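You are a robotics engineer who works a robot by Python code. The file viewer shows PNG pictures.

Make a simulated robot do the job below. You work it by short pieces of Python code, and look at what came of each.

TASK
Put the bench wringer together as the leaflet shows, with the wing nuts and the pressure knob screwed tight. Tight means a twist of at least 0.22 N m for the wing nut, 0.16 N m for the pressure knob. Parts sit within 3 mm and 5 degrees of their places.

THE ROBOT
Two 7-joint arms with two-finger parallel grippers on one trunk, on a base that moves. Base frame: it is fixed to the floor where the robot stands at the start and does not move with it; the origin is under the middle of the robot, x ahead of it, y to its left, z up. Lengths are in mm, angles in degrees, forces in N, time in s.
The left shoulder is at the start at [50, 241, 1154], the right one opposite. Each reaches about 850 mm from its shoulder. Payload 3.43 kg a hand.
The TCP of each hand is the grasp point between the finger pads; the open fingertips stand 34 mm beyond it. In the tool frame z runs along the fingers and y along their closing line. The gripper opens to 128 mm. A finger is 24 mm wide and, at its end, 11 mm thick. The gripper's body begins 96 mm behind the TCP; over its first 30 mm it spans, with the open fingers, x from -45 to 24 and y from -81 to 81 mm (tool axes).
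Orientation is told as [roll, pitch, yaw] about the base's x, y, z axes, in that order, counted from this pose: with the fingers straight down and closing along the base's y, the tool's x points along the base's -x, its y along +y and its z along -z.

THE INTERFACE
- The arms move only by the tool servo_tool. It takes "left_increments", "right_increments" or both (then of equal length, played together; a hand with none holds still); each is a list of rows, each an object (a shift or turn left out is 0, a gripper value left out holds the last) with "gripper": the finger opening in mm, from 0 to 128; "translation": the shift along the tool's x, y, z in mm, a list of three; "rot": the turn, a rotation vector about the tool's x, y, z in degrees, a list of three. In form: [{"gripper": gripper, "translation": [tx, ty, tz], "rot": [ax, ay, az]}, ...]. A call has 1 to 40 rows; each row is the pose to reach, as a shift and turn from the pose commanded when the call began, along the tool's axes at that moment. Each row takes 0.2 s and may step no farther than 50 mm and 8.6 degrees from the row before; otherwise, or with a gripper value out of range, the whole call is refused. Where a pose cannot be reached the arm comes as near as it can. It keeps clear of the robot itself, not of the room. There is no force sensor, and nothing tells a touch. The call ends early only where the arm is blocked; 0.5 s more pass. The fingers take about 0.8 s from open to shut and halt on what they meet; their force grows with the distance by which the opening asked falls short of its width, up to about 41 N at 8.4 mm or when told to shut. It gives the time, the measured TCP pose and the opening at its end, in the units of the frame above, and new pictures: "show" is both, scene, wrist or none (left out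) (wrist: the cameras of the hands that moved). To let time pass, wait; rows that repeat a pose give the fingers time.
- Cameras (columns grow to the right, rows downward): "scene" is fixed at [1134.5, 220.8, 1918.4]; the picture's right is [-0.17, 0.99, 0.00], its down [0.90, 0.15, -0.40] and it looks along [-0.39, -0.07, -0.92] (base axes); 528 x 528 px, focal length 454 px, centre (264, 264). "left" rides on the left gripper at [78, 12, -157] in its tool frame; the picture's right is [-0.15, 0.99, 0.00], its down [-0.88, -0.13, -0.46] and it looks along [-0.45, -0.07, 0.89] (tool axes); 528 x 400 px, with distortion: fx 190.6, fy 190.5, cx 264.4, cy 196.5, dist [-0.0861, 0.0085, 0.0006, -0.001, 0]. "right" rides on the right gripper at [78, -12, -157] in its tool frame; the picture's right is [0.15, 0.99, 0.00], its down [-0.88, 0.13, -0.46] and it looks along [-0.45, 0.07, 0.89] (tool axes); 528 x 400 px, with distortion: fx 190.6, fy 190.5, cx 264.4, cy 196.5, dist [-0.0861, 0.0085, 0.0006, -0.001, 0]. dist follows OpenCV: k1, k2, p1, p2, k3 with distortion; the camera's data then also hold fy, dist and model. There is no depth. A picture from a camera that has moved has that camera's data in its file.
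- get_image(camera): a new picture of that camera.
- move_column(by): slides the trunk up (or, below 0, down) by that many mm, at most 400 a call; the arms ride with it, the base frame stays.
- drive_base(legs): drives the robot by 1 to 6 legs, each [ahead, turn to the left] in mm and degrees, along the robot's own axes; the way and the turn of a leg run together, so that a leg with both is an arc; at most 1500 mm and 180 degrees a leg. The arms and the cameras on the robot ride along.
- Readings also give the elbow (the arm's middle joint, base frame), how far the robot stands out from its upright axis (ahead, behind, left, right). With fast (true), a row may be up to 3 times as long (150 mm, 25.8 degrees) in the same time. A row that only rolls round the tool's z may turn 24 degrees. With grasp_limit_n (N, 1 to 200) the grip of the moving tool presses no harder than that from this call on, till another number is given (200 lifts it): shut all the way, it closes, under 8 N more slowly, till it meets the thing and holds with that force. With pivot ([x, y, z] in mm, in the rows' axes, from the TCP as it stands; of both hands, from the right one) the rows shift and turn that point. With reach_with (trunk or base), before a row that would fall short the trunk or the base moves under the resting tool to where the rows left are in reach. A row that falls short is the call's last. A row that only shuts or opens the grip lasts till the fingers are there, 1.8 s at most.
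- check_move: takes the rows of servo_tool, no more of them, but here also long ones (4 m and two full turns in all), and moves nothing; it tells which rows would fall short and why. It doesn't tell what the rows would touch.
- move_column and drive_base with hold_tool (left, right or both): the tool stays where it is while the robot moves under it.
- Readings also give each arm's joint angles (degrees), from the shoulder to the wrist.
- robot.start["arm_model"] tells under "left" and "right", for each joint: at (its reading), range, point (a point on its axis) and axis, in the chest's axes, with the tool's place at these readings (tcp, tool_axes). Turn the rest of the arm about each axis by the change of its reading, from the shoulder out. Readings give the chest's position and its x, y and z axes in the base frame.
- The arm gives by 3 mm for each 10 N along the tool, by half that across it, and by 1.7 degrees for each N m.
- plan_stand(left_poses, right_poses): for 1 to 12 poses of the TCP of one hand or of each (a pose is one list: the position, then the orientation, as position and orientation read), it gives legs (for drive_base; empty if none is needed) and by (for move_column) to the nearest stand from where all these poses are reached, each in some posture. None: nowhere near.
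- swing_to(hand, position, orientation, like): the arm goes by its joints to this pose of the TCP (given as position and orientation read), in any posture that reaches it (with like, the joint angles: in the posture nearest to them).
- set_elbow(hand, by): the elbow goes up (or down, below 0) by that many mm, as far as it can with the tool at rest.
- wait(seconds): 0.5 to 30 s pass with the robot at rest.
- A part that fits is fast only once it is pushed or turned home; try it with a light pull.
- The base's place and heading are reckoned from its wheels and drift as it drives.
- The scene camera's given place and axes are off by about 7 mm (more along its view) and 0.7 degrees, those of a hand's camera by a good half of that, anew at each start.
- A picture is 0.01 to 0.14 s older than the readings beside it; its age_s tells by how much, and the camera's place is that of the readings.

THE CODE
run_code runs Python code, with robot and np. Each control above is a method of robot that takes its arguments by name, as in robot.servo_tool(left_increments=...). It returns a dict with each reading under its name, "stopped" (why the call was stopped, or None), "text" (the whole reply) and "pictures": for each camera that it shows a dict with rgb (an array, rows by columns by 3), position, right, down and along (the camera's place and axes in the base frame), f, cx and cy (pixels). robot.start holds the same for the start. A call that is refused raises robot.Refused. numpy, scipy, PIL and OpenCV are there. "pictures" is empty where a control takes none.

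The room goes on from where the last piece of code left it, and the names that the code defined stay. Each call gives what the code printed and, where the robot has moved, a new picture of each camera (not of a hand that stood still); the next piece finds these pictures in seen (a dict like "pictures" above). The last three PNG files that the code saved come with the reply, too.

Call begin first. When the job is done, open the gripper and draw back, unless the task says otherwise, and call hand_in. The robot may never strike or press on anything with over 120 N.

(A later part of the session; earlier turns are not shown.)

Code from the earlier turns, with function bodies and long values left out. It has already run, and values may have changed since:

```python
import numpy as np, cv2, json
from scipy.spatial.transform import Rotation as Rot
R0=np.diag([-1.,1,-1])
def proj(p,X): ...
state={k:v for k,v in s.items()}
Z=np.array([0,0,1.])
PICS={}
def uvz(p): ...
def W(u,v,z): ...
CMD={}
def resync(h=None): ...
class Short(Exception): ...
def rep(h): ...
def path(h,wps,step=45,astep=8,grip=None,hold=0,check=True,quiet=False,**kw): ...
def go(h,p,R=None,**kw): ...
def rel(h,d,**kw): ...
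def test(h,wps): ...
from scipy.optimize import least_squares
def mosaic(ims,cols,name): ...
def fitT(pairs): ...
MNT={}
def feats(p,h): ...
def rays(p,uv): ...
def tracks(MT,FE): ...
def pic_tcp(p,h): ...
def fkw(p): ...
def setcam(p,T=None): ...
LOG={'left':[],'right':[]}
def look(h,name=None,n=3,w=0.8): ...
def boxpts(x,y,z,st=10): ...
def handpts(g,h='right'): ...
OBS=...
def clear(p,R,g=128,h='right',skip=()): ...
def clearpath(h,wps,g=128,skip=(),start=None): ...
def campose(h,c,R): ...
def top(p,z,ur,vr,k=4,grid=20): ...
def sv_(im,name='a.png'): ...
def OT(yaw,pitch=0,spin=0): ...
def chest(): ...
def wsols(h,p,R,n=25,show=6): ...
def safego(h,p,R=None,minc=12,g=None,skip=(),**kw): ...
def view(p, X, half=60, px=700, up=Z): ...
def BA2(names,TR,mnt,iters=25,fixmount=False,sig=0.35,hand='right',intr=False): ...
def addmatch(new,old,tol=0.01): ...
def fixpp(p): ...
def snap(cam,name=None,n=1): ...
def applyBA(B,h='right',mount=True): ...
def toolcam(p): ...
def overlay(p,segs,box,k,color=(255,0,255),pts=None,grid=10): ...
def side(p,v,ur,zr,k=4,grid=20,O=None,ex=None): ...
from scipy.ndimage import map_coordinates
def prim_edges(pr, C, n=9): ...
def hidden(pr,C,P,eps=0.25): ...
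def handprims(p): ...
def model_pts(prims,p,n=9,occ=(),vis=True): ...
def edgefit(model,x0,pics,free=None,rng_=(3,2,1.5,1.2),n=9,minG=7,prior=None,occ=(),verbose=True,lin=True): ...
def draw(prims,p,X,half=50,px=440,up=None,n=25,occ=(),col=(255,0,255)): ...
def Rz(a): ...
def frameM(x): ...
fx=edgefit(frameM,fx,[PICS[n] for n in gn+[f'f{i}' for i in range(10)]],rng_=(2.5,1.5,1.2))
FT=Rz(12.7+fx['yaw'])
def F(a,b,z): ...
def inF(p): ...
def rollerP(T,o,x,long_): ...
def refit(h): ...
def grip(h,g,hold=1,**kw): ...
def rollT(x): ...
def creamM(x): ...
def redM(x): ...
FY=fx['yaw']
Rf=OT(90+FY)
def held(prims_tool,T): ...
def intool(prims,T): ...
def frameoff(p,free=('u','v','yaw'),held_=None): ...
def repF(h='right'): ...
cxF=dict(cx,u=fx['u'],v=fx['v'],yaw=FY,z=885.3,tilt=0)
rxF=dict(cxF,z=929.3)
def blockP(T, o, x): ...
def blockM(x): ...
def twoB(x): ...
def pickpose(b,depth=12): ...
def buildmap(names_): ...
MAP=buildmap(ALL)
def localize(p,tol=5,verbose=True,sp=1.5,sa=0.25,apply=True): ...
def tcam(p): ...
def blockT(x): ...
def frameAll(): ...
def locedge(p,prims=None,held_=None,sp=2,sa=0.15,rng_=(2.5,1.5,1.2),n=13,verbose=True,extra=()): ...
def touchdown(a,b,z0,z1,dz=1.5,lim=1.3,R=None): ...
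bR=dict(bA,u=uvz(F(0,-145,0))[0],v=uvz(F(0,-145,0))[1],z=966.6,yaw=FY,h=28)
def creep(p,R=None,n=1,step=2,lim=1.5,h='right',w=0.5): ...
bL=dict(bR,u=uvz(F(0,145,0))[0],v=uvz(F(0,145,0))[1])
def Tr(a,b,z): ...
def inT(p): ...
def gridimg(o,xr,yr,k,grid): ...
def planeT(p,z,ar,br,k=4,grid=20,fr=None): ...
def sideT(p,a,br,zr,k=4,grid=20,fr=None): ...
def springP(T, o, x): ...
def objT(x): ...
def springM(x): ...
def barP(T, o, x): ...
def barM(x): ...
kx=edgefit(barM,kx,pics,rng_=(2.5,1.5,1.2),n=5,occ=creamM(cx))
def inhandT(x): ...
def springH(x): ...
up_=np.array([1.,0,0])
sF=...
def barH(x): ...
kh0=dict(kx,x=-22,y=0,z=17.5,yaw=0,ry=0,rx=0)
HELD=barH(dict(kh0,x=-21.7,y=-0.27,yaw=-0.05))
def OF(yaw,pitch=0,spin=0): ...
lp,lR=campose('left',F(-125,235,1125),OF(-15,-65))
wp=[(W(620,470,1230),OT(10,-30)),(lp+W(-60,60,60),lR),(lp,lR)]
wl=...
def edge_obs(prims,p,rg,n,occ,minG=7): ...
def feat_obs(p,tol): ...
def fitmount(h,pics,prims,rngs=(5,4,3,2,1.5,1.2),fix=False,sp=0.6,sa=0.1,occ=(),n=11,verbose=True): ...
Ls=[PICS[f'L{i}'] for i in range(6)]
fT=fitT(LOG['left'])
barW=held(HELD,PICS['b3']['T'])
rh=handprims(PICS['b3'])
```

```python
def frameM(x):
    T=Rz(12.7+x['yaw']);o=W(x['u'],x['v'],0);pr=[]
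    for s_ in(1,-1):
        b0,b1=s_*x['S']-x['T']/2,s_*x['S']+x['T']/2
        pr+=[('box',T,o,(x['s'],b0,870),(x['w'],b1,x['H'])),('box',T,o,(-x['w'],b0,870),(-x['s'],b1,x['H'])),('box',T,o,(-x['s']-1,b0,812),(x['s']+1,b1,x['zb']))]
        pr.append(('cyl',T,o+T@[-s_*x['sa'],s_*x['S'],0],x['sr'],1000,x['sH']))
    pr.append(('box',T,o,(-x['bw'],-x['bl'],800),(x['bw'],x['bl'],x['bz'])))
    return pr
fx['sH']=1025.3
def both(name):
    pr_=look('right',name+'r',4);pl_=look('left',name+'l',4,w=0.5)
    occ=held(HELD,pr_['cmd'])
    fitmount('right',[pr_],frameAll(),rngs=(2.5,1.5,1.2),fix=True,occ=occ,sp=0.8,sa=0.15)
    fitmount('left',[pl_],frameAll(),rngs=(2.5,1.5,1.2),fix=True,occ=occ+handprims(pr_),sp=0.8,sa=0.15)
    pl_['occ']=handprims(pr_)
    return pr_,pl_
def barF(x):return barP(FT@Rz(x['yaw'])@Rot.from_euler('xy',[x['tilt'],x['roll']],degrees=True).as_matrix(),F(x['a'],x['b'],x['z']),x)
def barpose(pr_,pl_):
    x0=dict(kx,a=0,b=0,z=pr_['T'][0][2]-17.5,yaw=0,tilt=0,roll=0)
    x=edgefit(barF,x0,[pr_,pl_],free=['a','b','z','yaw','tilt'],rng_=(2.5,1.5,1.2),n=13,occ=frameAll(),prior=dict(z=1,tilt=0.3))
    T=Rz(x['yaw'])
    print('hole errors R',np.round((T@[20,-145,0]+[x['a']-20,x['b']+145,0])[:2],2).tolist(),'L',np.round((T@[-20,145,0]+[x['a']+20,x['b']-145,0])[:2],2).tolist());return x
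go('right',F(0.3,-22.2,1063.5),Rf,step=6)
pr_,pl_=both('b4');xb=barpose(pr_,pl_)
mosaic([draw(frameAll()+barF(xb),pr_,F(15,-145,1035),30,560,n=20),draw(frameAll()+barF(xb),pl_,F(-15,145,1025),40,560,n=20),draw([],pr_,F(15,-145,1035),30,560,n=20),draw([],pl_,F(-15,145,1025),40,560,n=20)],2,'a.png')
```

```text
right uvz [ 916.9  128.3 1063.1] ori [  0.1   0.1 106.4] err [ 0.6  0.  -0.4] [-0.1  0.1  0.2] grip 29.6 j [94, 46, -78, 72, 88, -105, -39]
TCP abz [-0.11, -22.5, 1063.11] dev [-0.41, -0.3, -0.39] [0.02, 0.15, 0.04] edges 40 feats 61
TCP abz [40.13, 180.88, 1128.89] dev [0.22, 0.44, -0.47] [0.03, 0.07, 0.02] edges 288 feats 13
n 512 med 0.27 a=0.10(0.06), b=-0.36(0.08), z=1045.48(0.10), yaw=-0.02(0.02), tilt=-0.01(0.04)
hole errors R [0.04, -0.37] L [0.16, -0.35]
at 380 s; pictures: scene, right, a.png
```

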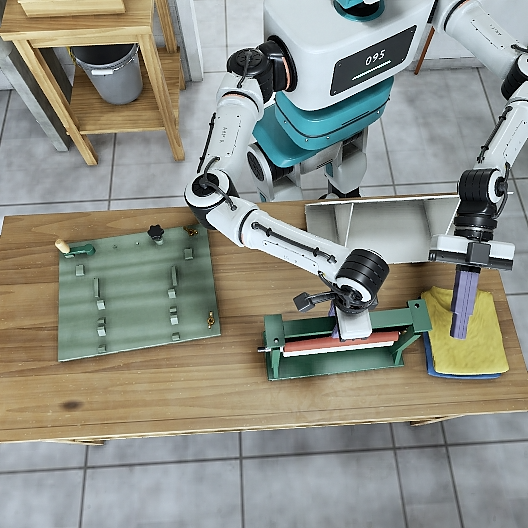

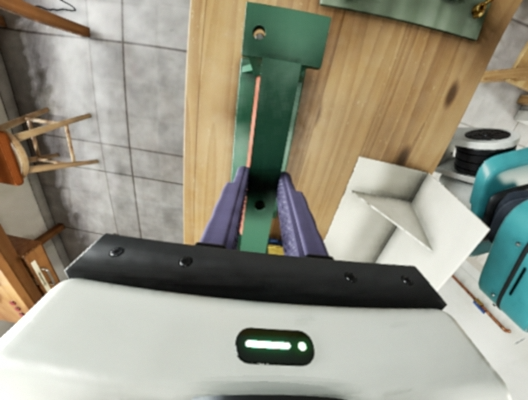

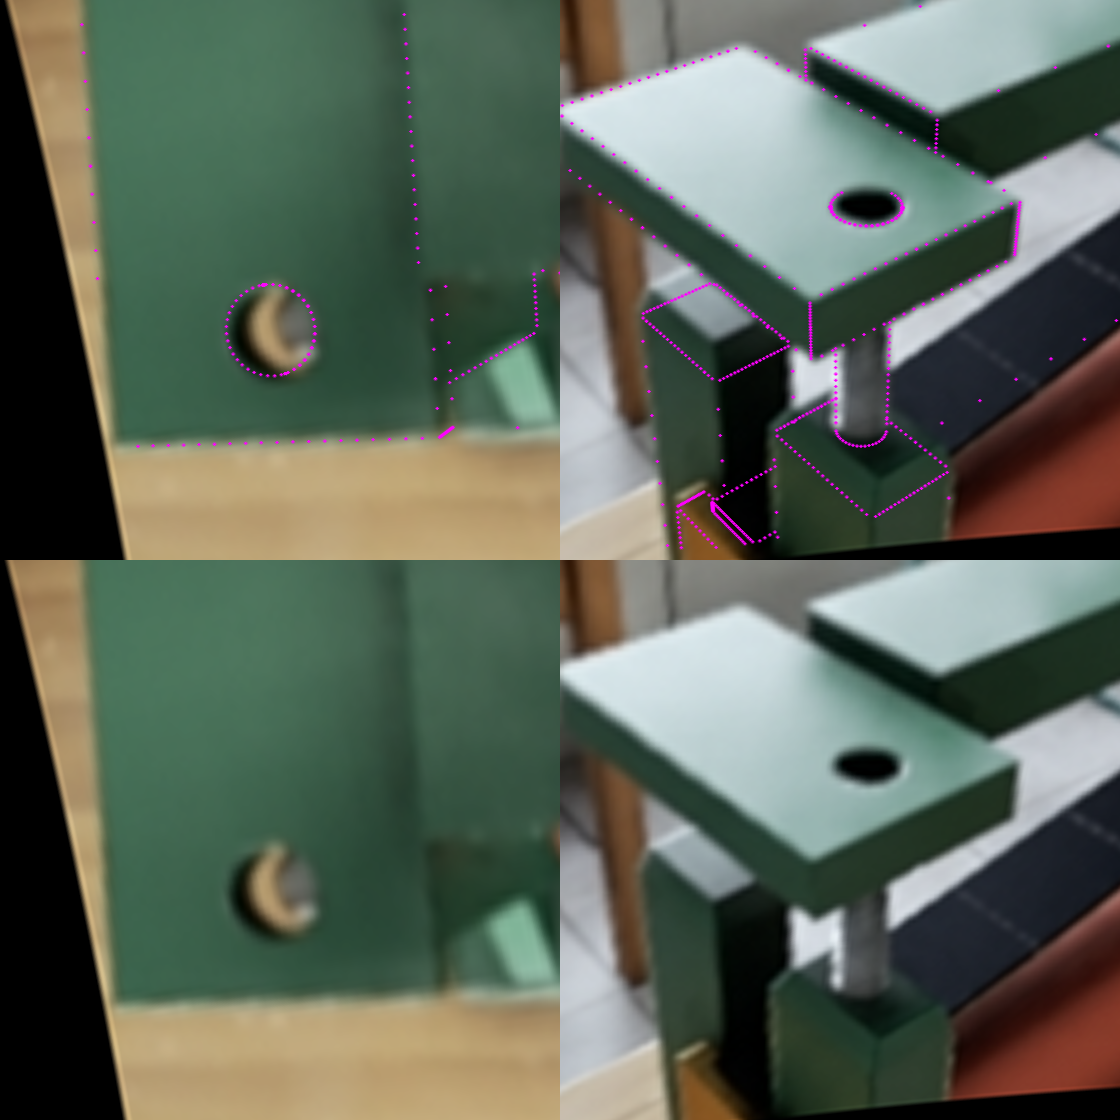

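```python
ok=creep(F(0.3,-21.9,1052),n=5,step=1.2)
if ok:ok=creep(F(0.3,-21.9,1038),n=2,step=2)
if ok:zc=touchdown(0.3,-21.9,1038,1029,lim=0.8);print(zc)
pr_,pl_=both('b5');xb=barpose(pr_,pl_)
mosaic([draw(frameAll()+barF(xb),pr_,F(15,-145,1015),30,560,n=20),draw(frameAll()+barF(xb),pl_,F(-15,145,1015),40,560,n=20),draw([],pr_,F(15,-145,1015),30,560,n=20),draw([],pl_,F(-15,145,1015),40,560,n=20)],2,'a.png')
```

```text
abz [   0.3  -22.1 1061.2] lag [-0.1 -0.5 -1.8] rot [-0.1  0.2  0.2] grip 29.6
abz [   0.3  -22.1 1058.9] lag [ 0.3  0.5 -1. ] rot [-0.1  0.2  0.2] grip 29.6
abz [   0.3  -22.  1056.6] lag [-0.3  0.6 -1.6] rot [-0.1  0.2  0.2] grip 29.6
abz [   0.3  -22.  1054.3] lag [-0.1 -0.6 -2.4] rot [-0.1  0.2  0.2] grip 29.6
abz [   0.3  -21.9 1052. ] lag [-0.8  1.1 -0.3] rot [-0.1  0.2  0.1] grip 29.6
abz [   0.3  -21.9 1045. ] lag [ 0.3 -0.  -0.3] rot [-0.1  0.2  0.1] grip 29.6
abz [   0.3  -21.9 1038. ] lag [ 1.3  1.2 -1.5] rot [-0.1  0.2  0.2] grip 29.6
abz [   0.3  -21.9 1036.5] lag [ 1.4  0.9 -1.7] rot [-0.1  0.2  0.2] grip 29.6
abz [   0.3  -21.9 1035. ] lag [-0.1 -0.1  0. ] rot [-0.1  0.2  0.2] grip 29.6
abz [   0.3  -21.9 1033.5] lag [-0.3  1.   0.9] rot [0.  0.  0.2] grip 29.6
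1033.5
TCP abz [-0.47, -22.16, 1034.13] dev [-0.77, -0.26, 0.63] [0.16, -0.04, 0.05] edges 63 feats 56
TCP abz [39.43, 181.18, 1129.03] dev [-0.48, 0.74, -0.33] [-0.01, 0.01, 0.08] edges 202 feats 15
n 518 med 0.29 a=-0.06(0.06), b=0.42(0.08), z=1016.73(0.11), yaw=0.19(0.02), tilt=-0.07(0.04)
hole errors R [0.41, 0.48] L [-0.54, 0.35]
at 394 s; pictures: scene, right, a.png
```

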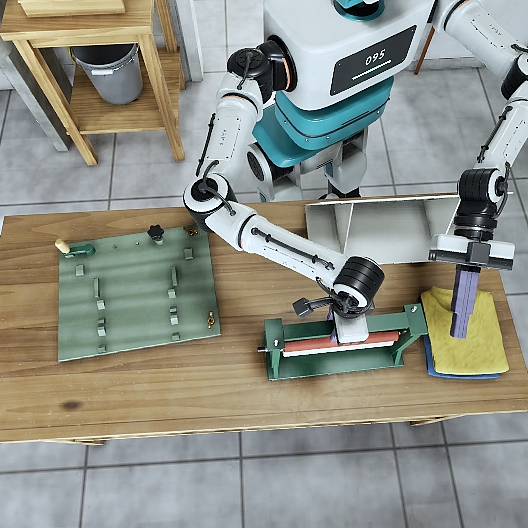

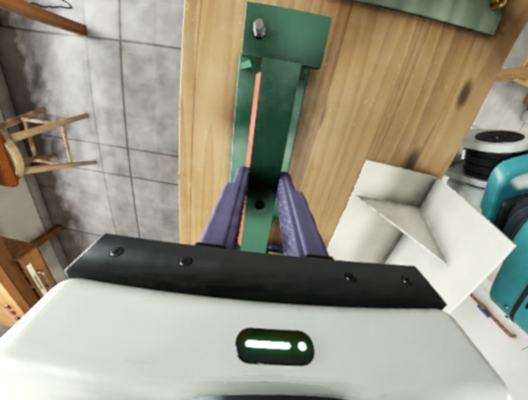

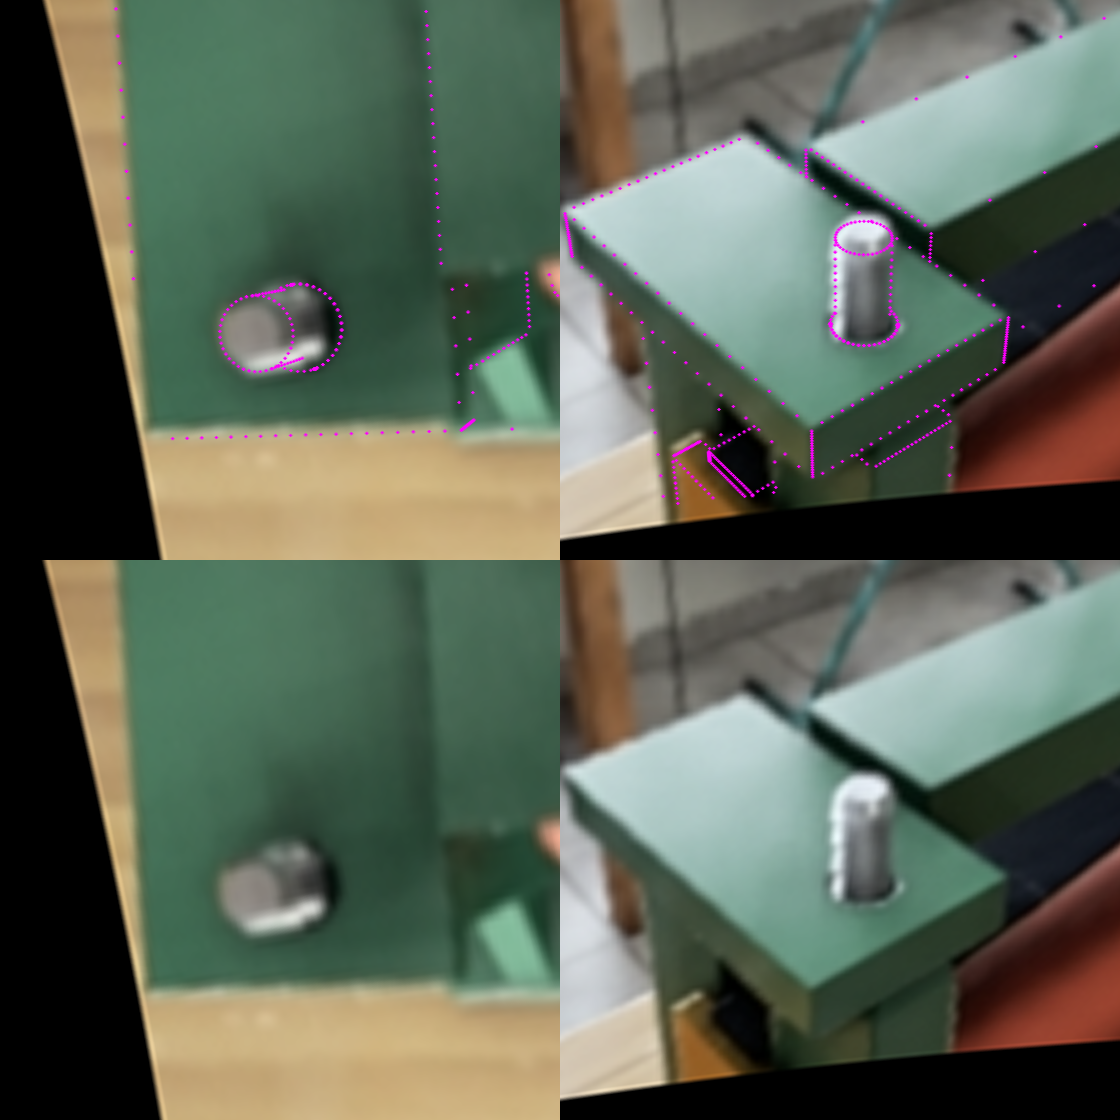

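```python
go('right',F(0.3,-21.9,1034.5),quiet=True)
grip('right',35);grip('right',70)
go('right',F(0,-22,1105),step=15)
HELD=[];kF=dict(kx,u=fx['u'],v=fx['v'],yaw=FY,z=1016.6)
INFRAME=creamM(cxF)+redM(rxF)+blockM(bR)+blockM(bL)+springM(sF)+barM(kF)
OBS['bar']=((868,960),(-17,320),(860,1027));OBS['tray']=((540,895),(-565,-125),(800,822));OBS['nut2']=((808,856),(-160,-138),(800,840));OBS['nut1']=((565,600),(-228,-182),(800,840))
OBS['crank']=((608,642),(-535,-452),(800,885));OBS['knob']=((570,618),(-312,-265),(800,872))
p=look('right','b6');localize(p)
n2=W(829.5,-148,820)
nv=[(n2+W(0,0,75),OT(0)),(W(830,-175,905),OT(90,-20))]+[campose('right',n2+W(*d),R) for d,R in(((0,-95,110),OT(90,-45)),((-95,-30,110),OT(10,-45)))]
wp=[(F(0,-280,1105),OT(60))]+nv
print([np.round(uvz(p)) for p,R in wp]);print(clearpath('right',wp,70),test('right',wp))
```

```text
right uvz [ 915.8  129.4 1034.3] ori [  0.    0.  106.4] err [-0.6  0.9 -0.2] [0.  0.  0.2] grip 35.0 j [90, 46, -78, 73, 87, -102, -39]
right uvz [ 915.8  129.4 1034.3] ori [  0.    0.  106.4] err [-0.6  0.9 -0.2] [0.  0.  0.2] grip 69.7 j [90, 46, -78, 73, 87, -102, -39]
right uvz [ 916.8  128.3 1103.7] ori [  0.    0.1 106.4] err [ 0.8 -0.1 -1.3] [-0.1 -0.   0.2] grip 69.7 j [102, 44, -82, 68, 92, -108, -40]
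loc n 72 inl 55 d uvz [-0.08, 0.24, 0.16] rot [0.11, 0.08, 0.05] | read [0.6, 0.1, -0.8] [0.0, 0.0, 0.2]
[array([ 932., -129., 1105.]), array([ 830., -148.,  895.]), array([ 830., -175.,  905.]), array([819., -83., 876.]), array([ 890., -140.,  876.])]
[(44, 'bar'), (31, 'nut2'), (27, 'nut2'), (20, 'nut2'), (21, 'tray')] every row is in reach
at 400 s; pictures: scene, right
```

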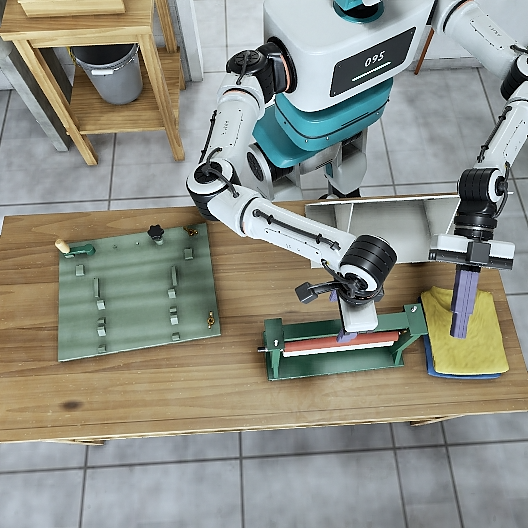

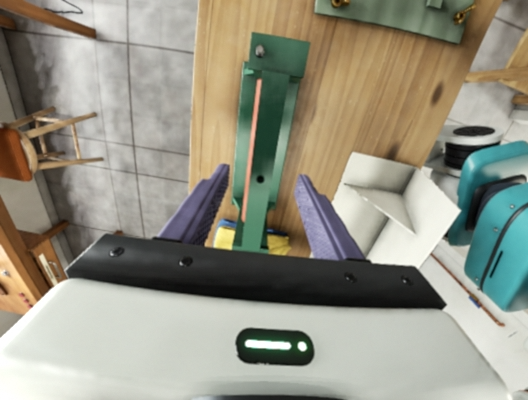

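```python
nv[2]=campose('right',n2+W(0,-110,75),OT(90,-65));nv[3]=campose('right',n2+W(-100,-40,95),OT(15,-55))
print(clearpath('right',[wp[0]]+nv,70),test('right',[wp[0]]+nv))
go('right',*wp[0])
for i,(p_,R) in enumerate(nv):
    try:
        safego('right',p_,R,step=35);p=look('right',f'n{i}',4);localize(p)
    except (Short,AssertionError) as e:print(i,str(e)[:200])
mosaic([draw([],PICS[f'n{i}'],n2,30,600) for i in range(4) if f'n{i}' in PICS],2,'a.png')
```

```text
[(44, 'bar'), (31, 'nut2'), (27, 'nut2'), (29, 'nut2'), (36, 'bar')] right hand would fall short: row 11, 12 (row 11: joint 3, 5 at its end (1 is at the shoulder); short by 7.0 mm and 4.0 degrees; another posture of the arm reaches the last pose; with reach_with the robot looks for a place from which the rows are in reach)
right uvz [ 931.  -129.4 1103.3] ori [ 0.1 -0.3 72.7] err [-0.9 -0.3 -1.7] [0.3 0.  0. ] grip 69.7 j [103, 71, -80, 67, 85, -112, -37]
right uvz [ 827.5 -147.9  894.3] ori [-0.2 -0.1 12.5] err [-2.   0.1 -0.7] [-0.2 -0.1 -0.2] grip 69.7 j [78, 94, -91, 100, 88, -77, 35]
loc n 25 inl 16 d uvz [-0.57, -0.11, -0.67] rot [-0.08, 0.04, -0.02] | read [0.0, 0.7, 0.4] [-0.1, 0.0, -0.1]
right uvz [ 830.7 -174.4  904.1] ori [  0.1 -20.2 102.8] err [ 0.7  0.6 -0.9] [0.2 0.1 0.1] grip 69.7 j [77, 101, -93, 87, 114, -71, -82]
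loc n 22 inl 13 d uvz [-1.23, -0.05, 0.22] rot [-0.03, -0.02, -0.14] | read [0.6, 0.4, -0.9] [0.3, 0.1, -0.2]
right uvz [819.3 -91.2 897.6] ori [  0.2 -64.7 102.3] err [ 0.1 -2.  -1. ] [-0.3  0.  -0.2] grip 69.7 j [118, 98, -148, 74, 165, -74, -116]
loc n 12 inl 6 d uvz [-1.19, -0.55, -0.52] rot [-0.19, -0.02, -0.21] | read [0.0, -2.0, -0.9] [-0.3, 0.1, -0.1]
right uvz [ 887.1 -134.4  888.1] ori [ -0.1 -54.9  27.7] err [-0.9  0.4 -1.1] [-0.1  0.1 -0.1] grip 69.7 j [137, 136, -142, 115, 45, -37, 12]
loc n 1 inl 1 d uvz [0.15, -0.26, 0.34] rot [-0.04, -0.41, -0.18] | read [-0.9, 0.3, -1.2] [-0.1, 0.1, -0.1]
at 416 s; pictures: scene, right, a.png
```

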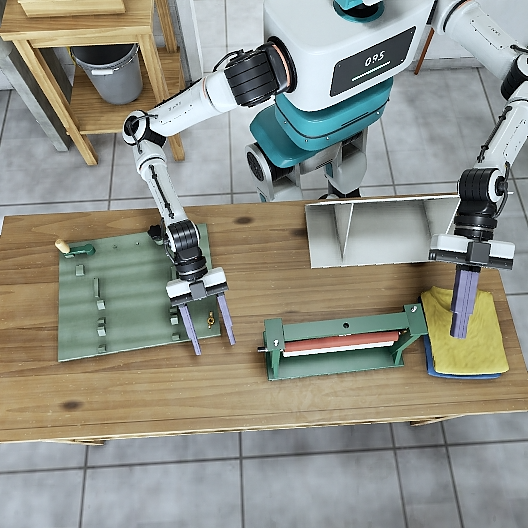

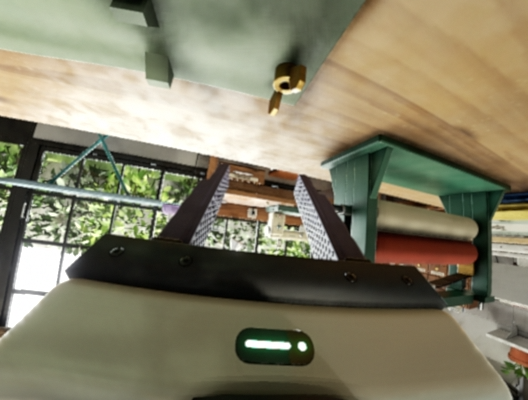

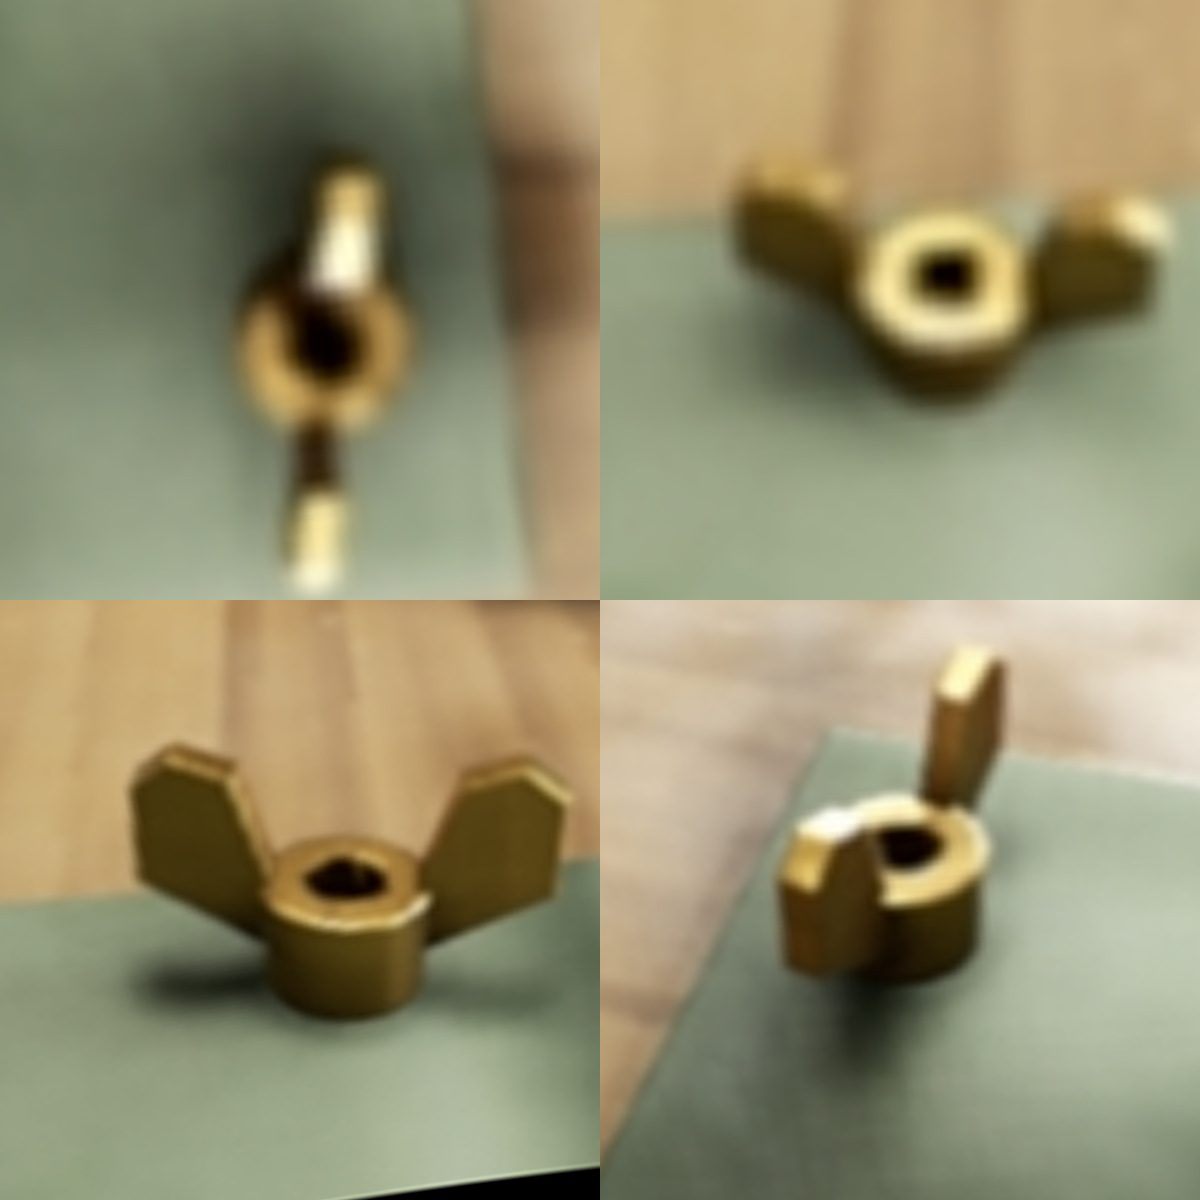

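```python
_pe=prim_edges;_hd=hidden
def prim_edges(pr,C,n=9):
    if pr[0]!='prism':return _pe(pr,C,n)
    # polygon (ccw) in local x,y ; extruded along local z from z0 to z1
    T,o,Vv,z0,z1=pr[1:6];Vv=np.array(Vv,float);c=T.T@(C-o);n=max(2,n//2);ts=(np.arange(n)+1)/(n+1);P=[];D=[];ok=[]
    E=np.roll(Vv,-1,0)-Vv;N=np.stack([E[:,1],-E[:,0]],1);fr=((c[:2]-Vv)*N).sum(1)>0
    for i in range(len(Vv)):
        e=np.append(E[i]/np.linalg.norm(E[i]),0)
        for z,sg in((z0,-1),(z1,1)):
            P.append(np.column_stack([Vv[i]+ts[:,None]*E[i],np.full(n,z)]));D.append(np.tile(e,(n,1)));ok+=[bool(fr[i] or (c[2]-z)*sg>0)]*n
        P.append(np.column_stack([np.tile(Vv[i],(2,1)),z0+(z1-z0)*np.array([.33,.67])]));D.append(np.tile([0,0,1.],(2,1)));ok+=[bool(fr[i]!=fr[i-1])]*2
    return np.vstack(P)@T.T+o,np.vstack(D)@T.T,np.array(ok)
def hidden(pr,C,P,eps=0.25):
    if pr[0]!='prism':return _hd(pr,C,P,eps)
    T,o,Vv,z0,z1=pr[1:6];Vv=np.array(Vv,float);c=T.T@(C-o);d=(P-o)@T-c
    E=np.roll(Vv,-1,0)-Vv;N=np.stack([E[:,1],-E[:,0],0*E[:,0]],1);N/=np.linalg.norm(N,axis=1,keepdims=True)
    b=np.append((N[:,:2]*Vv).sum(1),[z1,-z0])-eps;N=np.vstack([N,[0,0,1],[0,0,-1]])
    with np.errstate(all='ignore'):
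        den=d@N.T;t=(b-N@c)/den
    tn=np.where(den<0,t,-1e9).max(1);tf=np.where(den>0,t,1e9).min(1)
    return (tn<tf)&(tn<1)&(tf>0)
def nutP(T,o,x):
    # o = middle of the base, wings along local y
    pr=[('cyl',T,o,x['r'],0,x['h']),('cyl',T,o,x['rb'],x['h']-0.01,x['h']+0.01)]
    Vv=[(6,x['z0']),(x['S'],x['z1']),(x['S'],x['z2']),(x['r3'],x['H']),(x['r4'],x['H']-x['d4']),(6,x['z5'])]
    for s_ in(1,-1):
        A=T@np.array([[0,0,s_],[s_,0,0],[0,1,0]],float)
        pr.append(('prism',A,o,Vv,-x['t'],x['t']))
    return pr
def nutM(x):return nutP(*objT(x),x)
mosaic([side(PICS['n2'],-145.7,(800,862),(800,845),12,5),top(PICS['n0'],820,(800,862),(-170,-120),12,5)],2,'a.png')
```

```text
at 416 s; pictures: a.png
```

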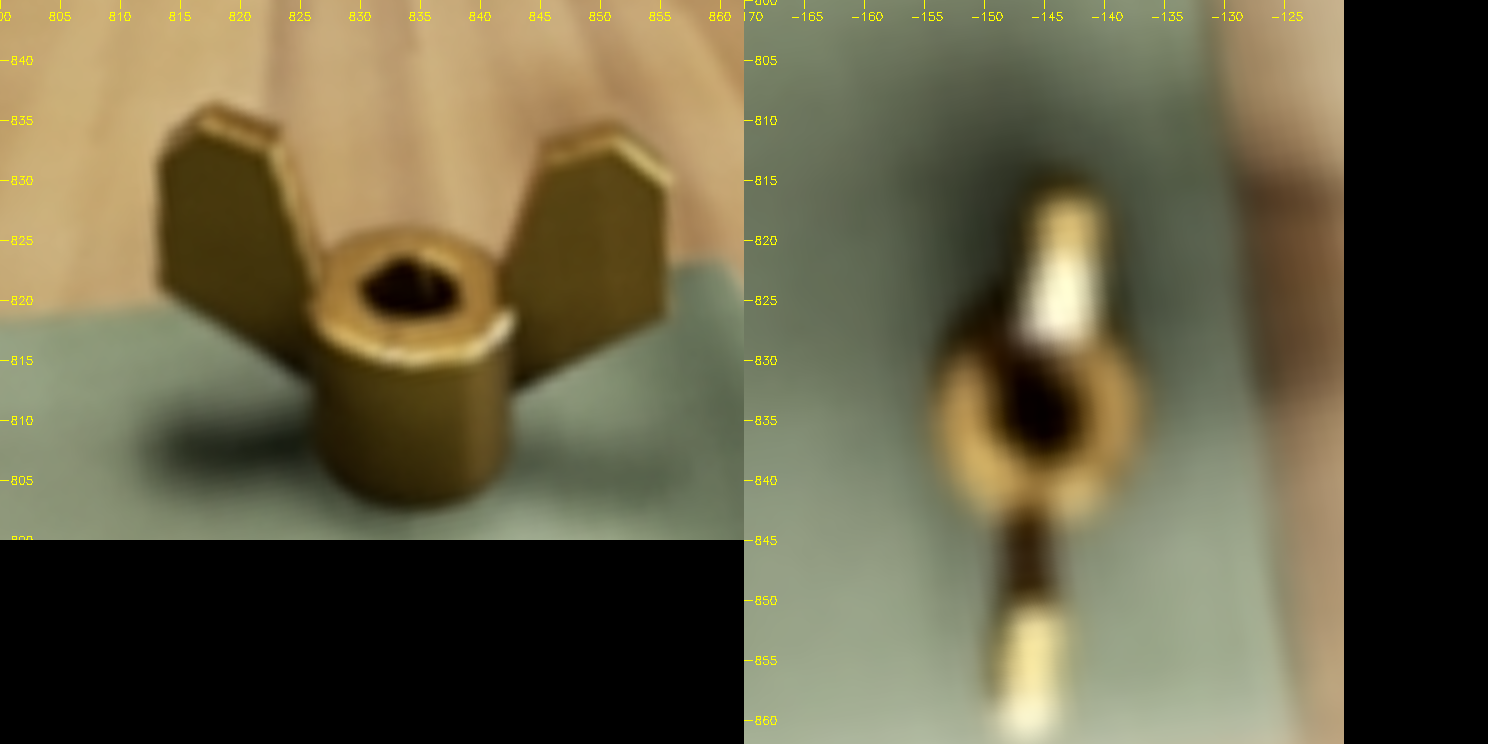

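```python
nx=dict(u=834.3,v=-145.4,z=808.3,yaw=85,r=8.2,h=12.5,rb=4,z0=3,z1=12,z2=22.5,H=26,r3=17,r4=11.3,d4=2,z5=10,S=21,t=2.1)
np2=[PICS[n] for n in('n0','n1','n2','n3','t6','t7','t5','t8','t1','t0')]
nx=edgefit(nutM,nx,np2,rng_=(2,1.5,1.2),n=8,prior=dict(z0=2,z5=2,d4=1))
n1=edgefit(nutM,dict(nx,u=582.5,v=-205,yaw=-22),[PICS[n] for n in('t5','t6','t7','t12','c0','c1','c4','c9','t8','c3','c8')],free=['u','v','yaw'],rng_=(3,2,1.5,1.2),n=8)
mosaic([draw(nutM(nx),PICS[f'n{i}'],W(834,-145,820),30,450,n=14) for i in range(4)]+[draw(nutM(n1),PICS[n],W(n1['u'],n1['v'],820),30,450,n=14) for n in('t5','t7','t12','c9')],4,'a.png')
path('right',[(W(850,-150,950),OT(20,-30)),(W(834,-145,930),OT(40))]);print(uvz(state['right_elbow']))
```

```text
n 1278 med 0.25 u=834.63(0.05), v=-145.79(0.04), z=809.26(0.22), yaw=85.19(0.15), r=8.28(0.06), h=11.51(0.23), rb=3.46(0.05), z0=3.54(0.45), z1=12.33(0.42), z2=23.80(0.32), H=25.24(0.27), r3=16.80(0.55), r4=10.68(0.37), d4=1.51(0.42), z5=5.30(3.89), S=20.64(0.12), t=2.05(0.05)
n 1011 med 0.41 u=582.40(0.05), v=-205.20(0.07), yaw=-21.65(0.25)
right uvz [ 834.  -144.6  928.9] ori [ 0.1  0.2 52.7] err [ 0.   0.4 -1.1] [-0.1  0.2 -0. ] grip 69.7 j [119, 95, -123, 100, 87, -87, -6]
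[ 575.2 -297.4 1183.4]
at 418 s; pictures: scene, right, a.png
```

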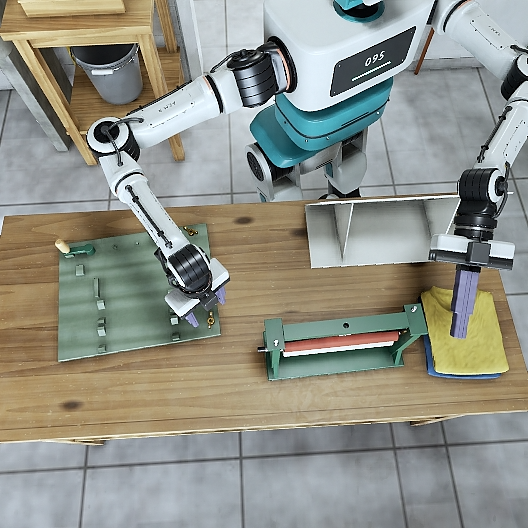

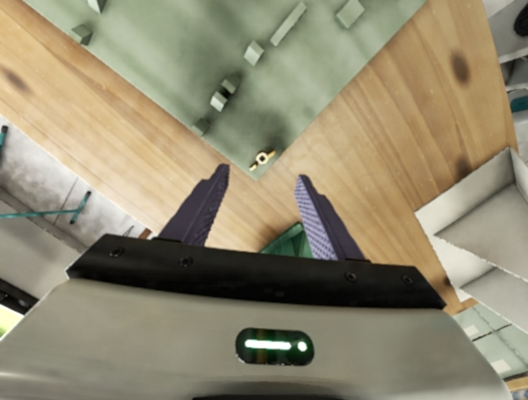

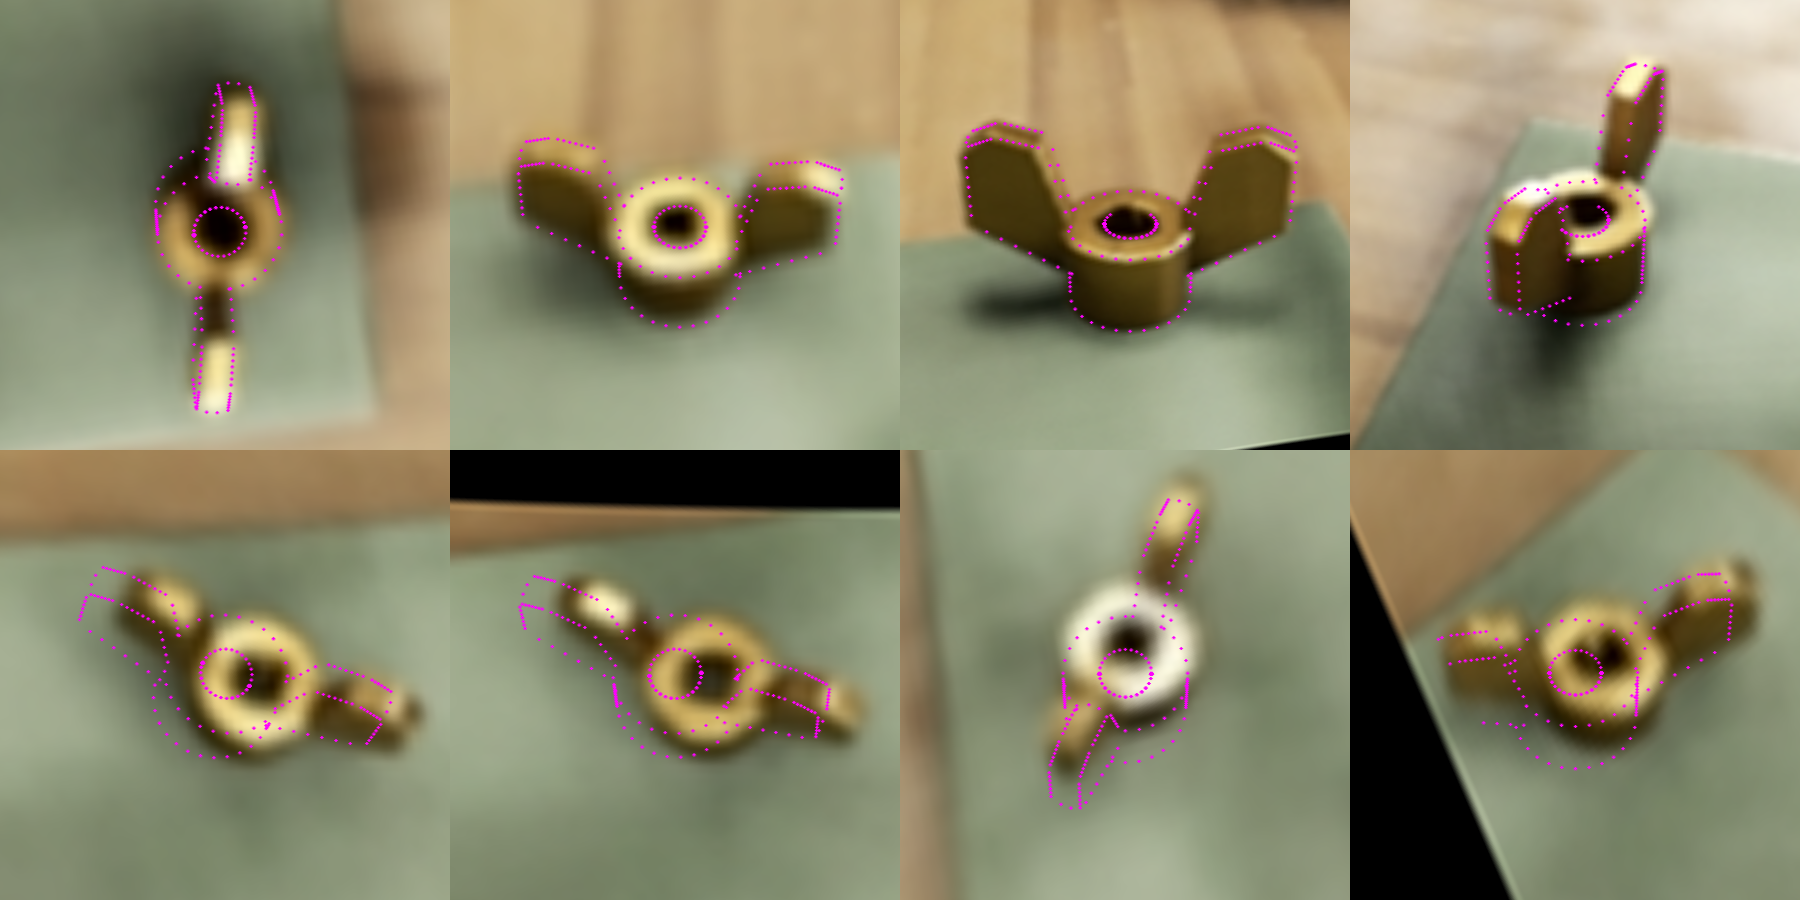

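```python
n1=edgefit(nutM,dict(nx,u=583,v=-200.6,yaw=-22),[PICS[n] for n in('t5','t6','t7','t12','c0','c1','c4','c9','t8','c3','c8')],free=['u','v','yaw'],rng_=(2,1.5,1.2),n=8)
lp,lR=campose('left',F(-168,305,1092),OF(-3,-70))
print(inF(lp),clearpath('left',[(lp,lR)],0),test('left',[(lp,lR)]))
safego('left',lp,lR,step=30);print(uvz(state['left_elbow']))
Rn=OT(nx['yaw']);pN=W(nx['u'],nx['v'],nx['z']+43.5)
go('right',pN+30*Z,Rn,grip=56)
go('right',pN,Rn,step=8)
p=look('right','n4',5)
def nutH(x):return nutP(R0@Rot.from_euler('xyz',[x['rx'],x['ry'],x['yaw']],degrees=True).as_matrix(),np.array([x['x'],x['y'],x['z']]),x)
nh0=dict(nx,x=0,y=0,z=43.5,yaw=0,rx=0,ry=0)
nh=edgefit(nutH,nh0,[tcam(p)],free=['x','y','yaw'],rng_=(2.5,1.5,1),n=12)
sv_(np.hstack([draw(nutH(nh),tcam(p),[0,0,30],35,700,n=14,up=up_),draw([],tcam(p),[0,0,30],35,700,up=up_)]))
```

```text
n 1387 med 0.23 u=583.12(0.03), v=-200.89(0.04), yaw=-23.62(0.18)
[   2.5  286.2 1111. ] [(15, 'lf2')] every row is in reach
left uvz [ 898.9  436.4 1111.7] ori [  0.1 -69.9  12.9] err [-0.7  0.2  0.7] [ 0.   0.1 -0.2] grip 0.1 j [88, 17, -88, 85, 29, -44, 66]
[ 431.1  610.2 1183.9]
right uvz [ 834.8 -144.9  883.1] ori [-0.1  0.  98. ] err [0.1 0.9 0.3] [ 0.  -0.1  0.1] grip 55.9 j [111, 93, -124, 98, 87, -77, -51]
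right uvz [ 833.9 -144.6  852. ] ori [ 0.   0.1 97.9] err [-0.7  1.2 -0.8] [-0.1 -0.   0. ] grip 55.9 j [108, 91, -127, 97, 87, -71, -51]
n 153 med 0.12 x=0.36(0.07), y=-0.84(0.09), yaw=-0.50(0.34)
at 424 s; pictures: scene, right, left, a.png
```

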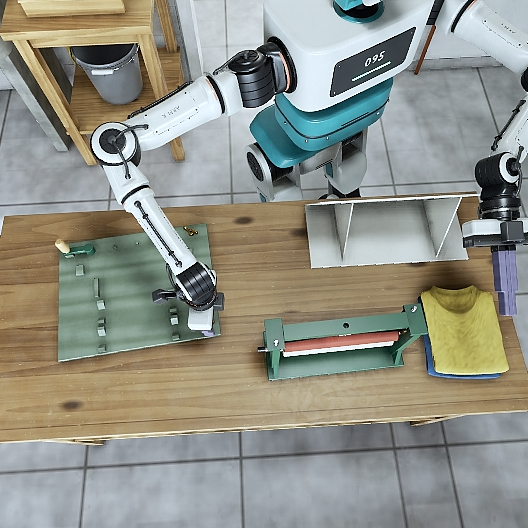

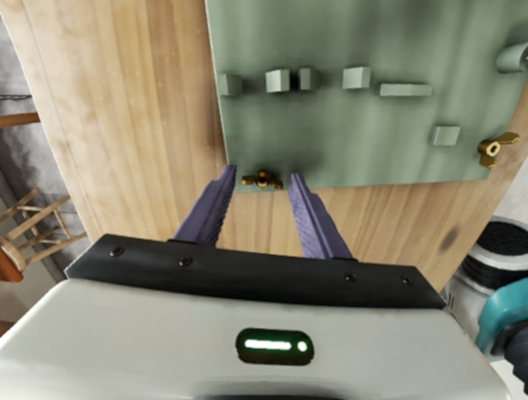

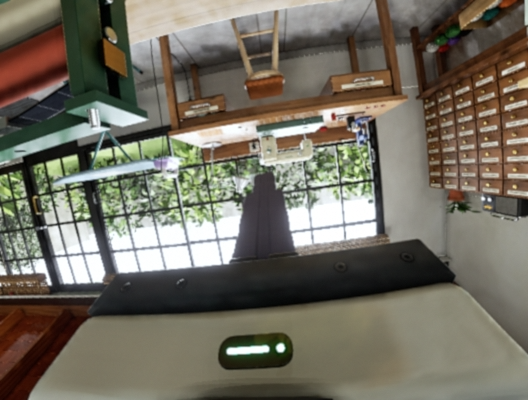

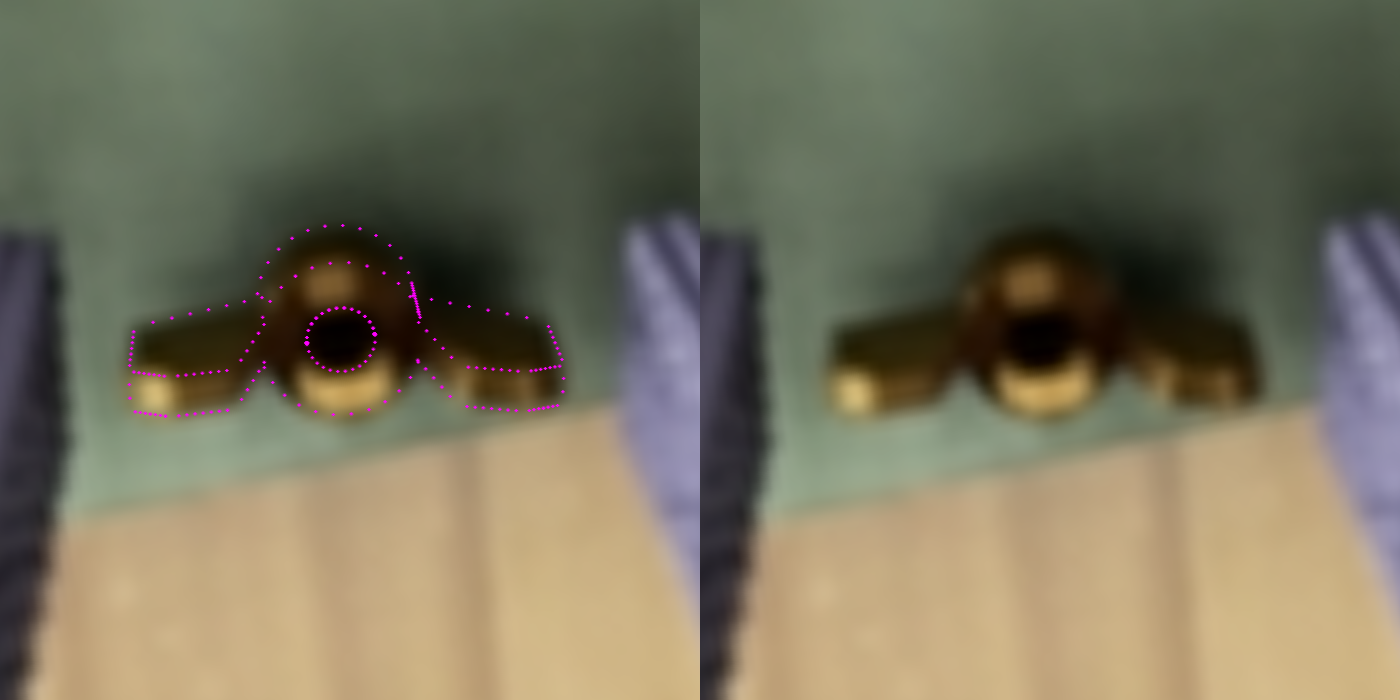

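```python
def trel(h,d,**kw):return rel(h,CMD[h][1]@np.array(d,float),**kw)
trel('right',[0.3,-0.6,0],quiet=True)
grip('right',46)
grip('right',0,grasp_limit_n=7)
grip('right',0,grasp_limit_n=25)
p=look('right','n5',4);edgefit(nutH,nh0,[tcam(p)],free=['x','y','yaw'],rng_=(2,1.5,1),n=12)
rel('right',15*Z,step=4,quiet=True);rel('right',W(0,-10,60),step=20,quiet=True)
p=look('right','n6',5);rep('right')
nh=edgefit(nutH,nh0,[tcam(p)],free=['x','y','yaw'],rng_=(2,1.5,1),n=12)
edgefit(nutH,nh0,[tcam(p)],free=['x','y','yaw','ry','rx'],rng_=(2,1.5,1),n=12)
sv_(np.hstack([draw(nutH(nh),tcam(p),[0,0,30],35,700,n=14,up=up_),draw([],tcam(p),[0,0,30],35,700,up=up_)]))
```

```text
right uvz [ 834.8 -146.2  852.6] ori [-0.1  0.  97.9] err [-0.4 -0.1 -0.2] [ 0.  -0.1  0. ] grip 45.9 j [108, 91, -127, 96, 87, -71, -51]
right uvz [ 834.8 -146.2  852.5] ori [-0.1  0.  97.9] err [-0.4 -0.1 -0.3] [ 0.  -0.1  0. ] grip 41.9 j [108, 91, -127, 96, 87, -71, -51]
right uvz [ 834.8 -146.2  852.5] ori [-0.1  0.  97.9] err [-0.4 -0.1 -0.3] [ 0.  -0.1  0. ] grip 40.9 j [108, 91, -127, 96, 87, -71, -51]
n 101 med 0.19 x=-0.71(0.09), y=-0.18(0.17), yaw=-0.23(0.44)
right uvz [ 835.  -155.8  927.7] ori [-0.1  0.  97.9] err [-0.2  0.4 -0.1] [ 0.  -0.1  0. ] grip 40.9 j [112, 96, -116, 99, 87, -86, -53]
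n 153 med 0.38 x=-0.78(0.08), y=0.16(0.12), yaw=-0.43(0.36)
n 150 med 0.25 x=-0.91(0.17), y=0.16(0.18), yaw=-0.98(0.61), ry=-0.41(0.52), rx=-1.14(1.14)
at 433 s; pictures: scene, right, a.png
```

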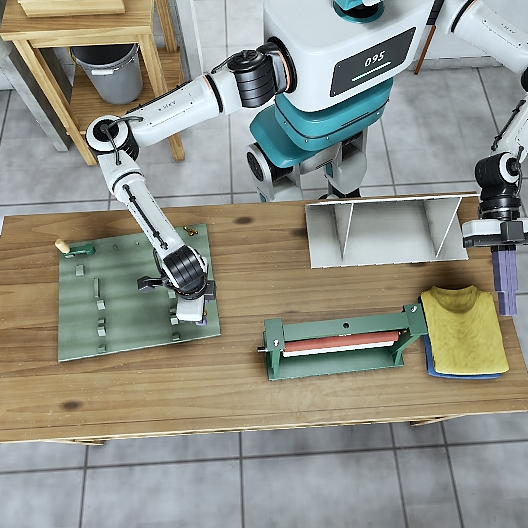

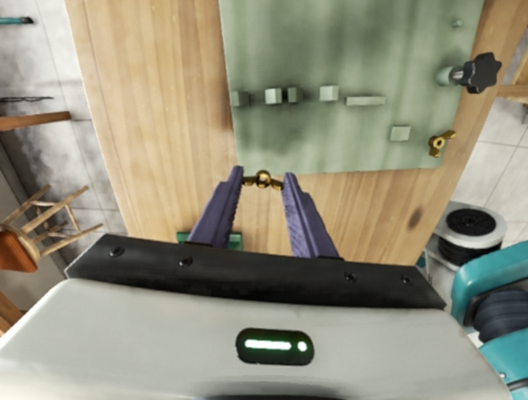

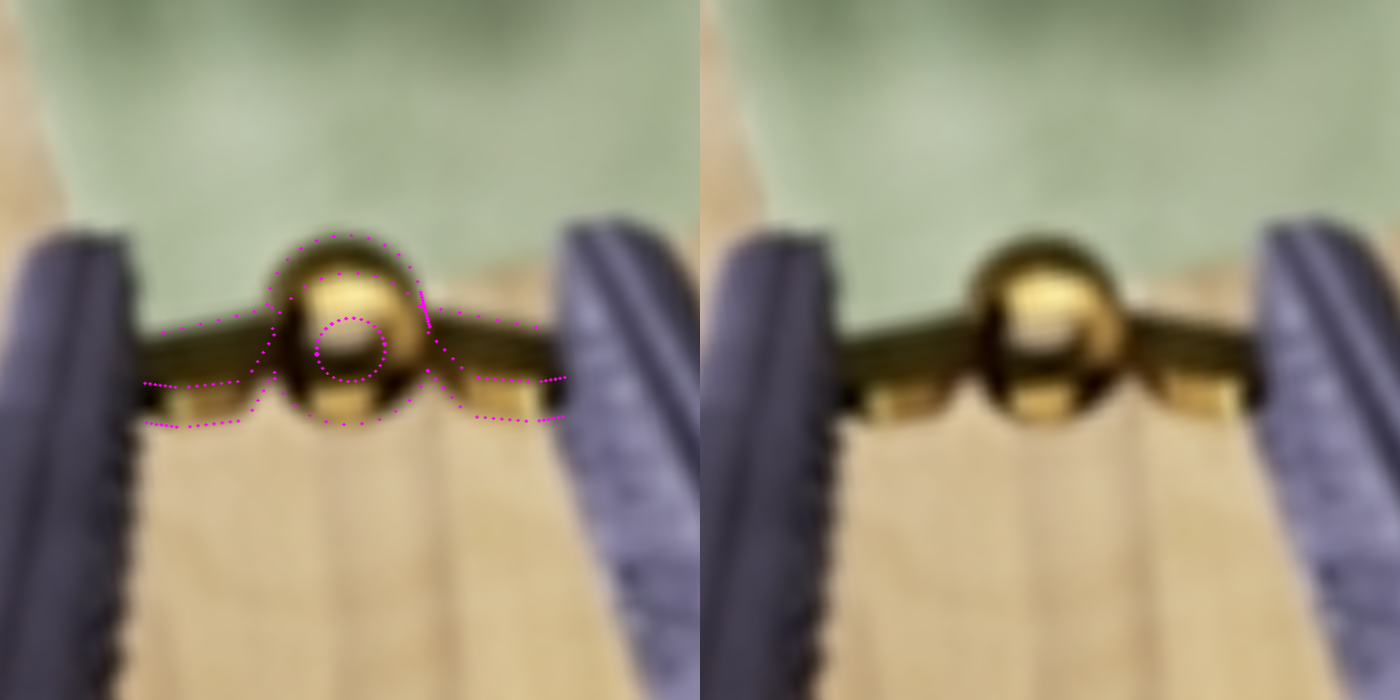

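```python
nh=dict(nh,y=0,yaw=0);HELD=nutH(nh)
def overstud(a,b,zbase,yaw,off=None):
    R=OF(yaw);o=np.array([nh['x'],nh['y'],nh['z']]) if off is None else np.array(off)
    return F(a,b,zbase)-R@o,R
wp=[(W(840,-160,1110),OF(90)),(F(-20,-50,1120),OF(130)),overstud(-20,145,1065,195)]
print(test('right',wp+[overstud(-20,145,1030,195)]))
path('right',wp,step=35)
go('right',*overstud(-20,145,1031,195),step=6)
def nutF(x):return nutP(FT@Rz(x['yaw'])@Rot.from_euler('xy',[x['tilt'],x['roll']],degrees=True).as_matrix(),F(x['a'],x['b'],x['z']),x)
def nutpose(pics,a,b,z,yaw,free=('a','b','z','yaw')):
    x0=dict(nx,a=a,b=b,z=z,yaw=yaw,tilt=0,roll=0)
    return edgefit(nutF,x0,pics,free=list(free),rng_=(2.5,1.5,1.2),n=14,occ=frameAll())
pr_,pl_=both('n7');xn=nutpose([pr_,pl_],-20,145,1030.5,195)
def shownut(pr_,pl_,x):
    X=F(x['a'],x['b'],x['z']+3)
    mosaic([draw(frameAll()+nutF(x),pr_,X,35,560,n=16),draw(frameAll()+nutF(x),pl_,X,35,560,n=16),draw([],pr_,X,35,560),draw([],pl_,X,35,560)],2,'a.png')
shownut(pr_,pl_,xn)
```

```text
every row is in reach
right uvz [ 886.9  293.9 1106.3] ori [   0.2   -0.1 -148.8] err [ 0.3 -0.2 -2.2] [-0.2 -0.  -0. ] grip 40.9 j [112, 16, -109, 48, 114, -95, -141]
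right uvz [ 887.1  294.7 1072.6] ori [   0.1   -0.1 -148.9] err [ 0.5  0.6 -1.9] [-0.1  0.  -0.1] grip 40.9 j [110, 18, -109, 51, 112, -92, -139]
TCP abz [-18.66, 145.36, 1074.86] dev [0.59, 0.16, 0.36] [0.0, 0.12, -0.19] edges 649 feats 28
TCP abz [2.56, 286.67, 1111.21] dev [0.08, 0.42, 0.2] [-0.02, 0.03, -0.14] edges 384 feats 15
n 259 med 0.24 a=-19.18(0.07), b=145.17(0.09), z=1031.48(0.09), yaw=194.99(0.40)
at 442 s; pictures: scene, right, a.png
```

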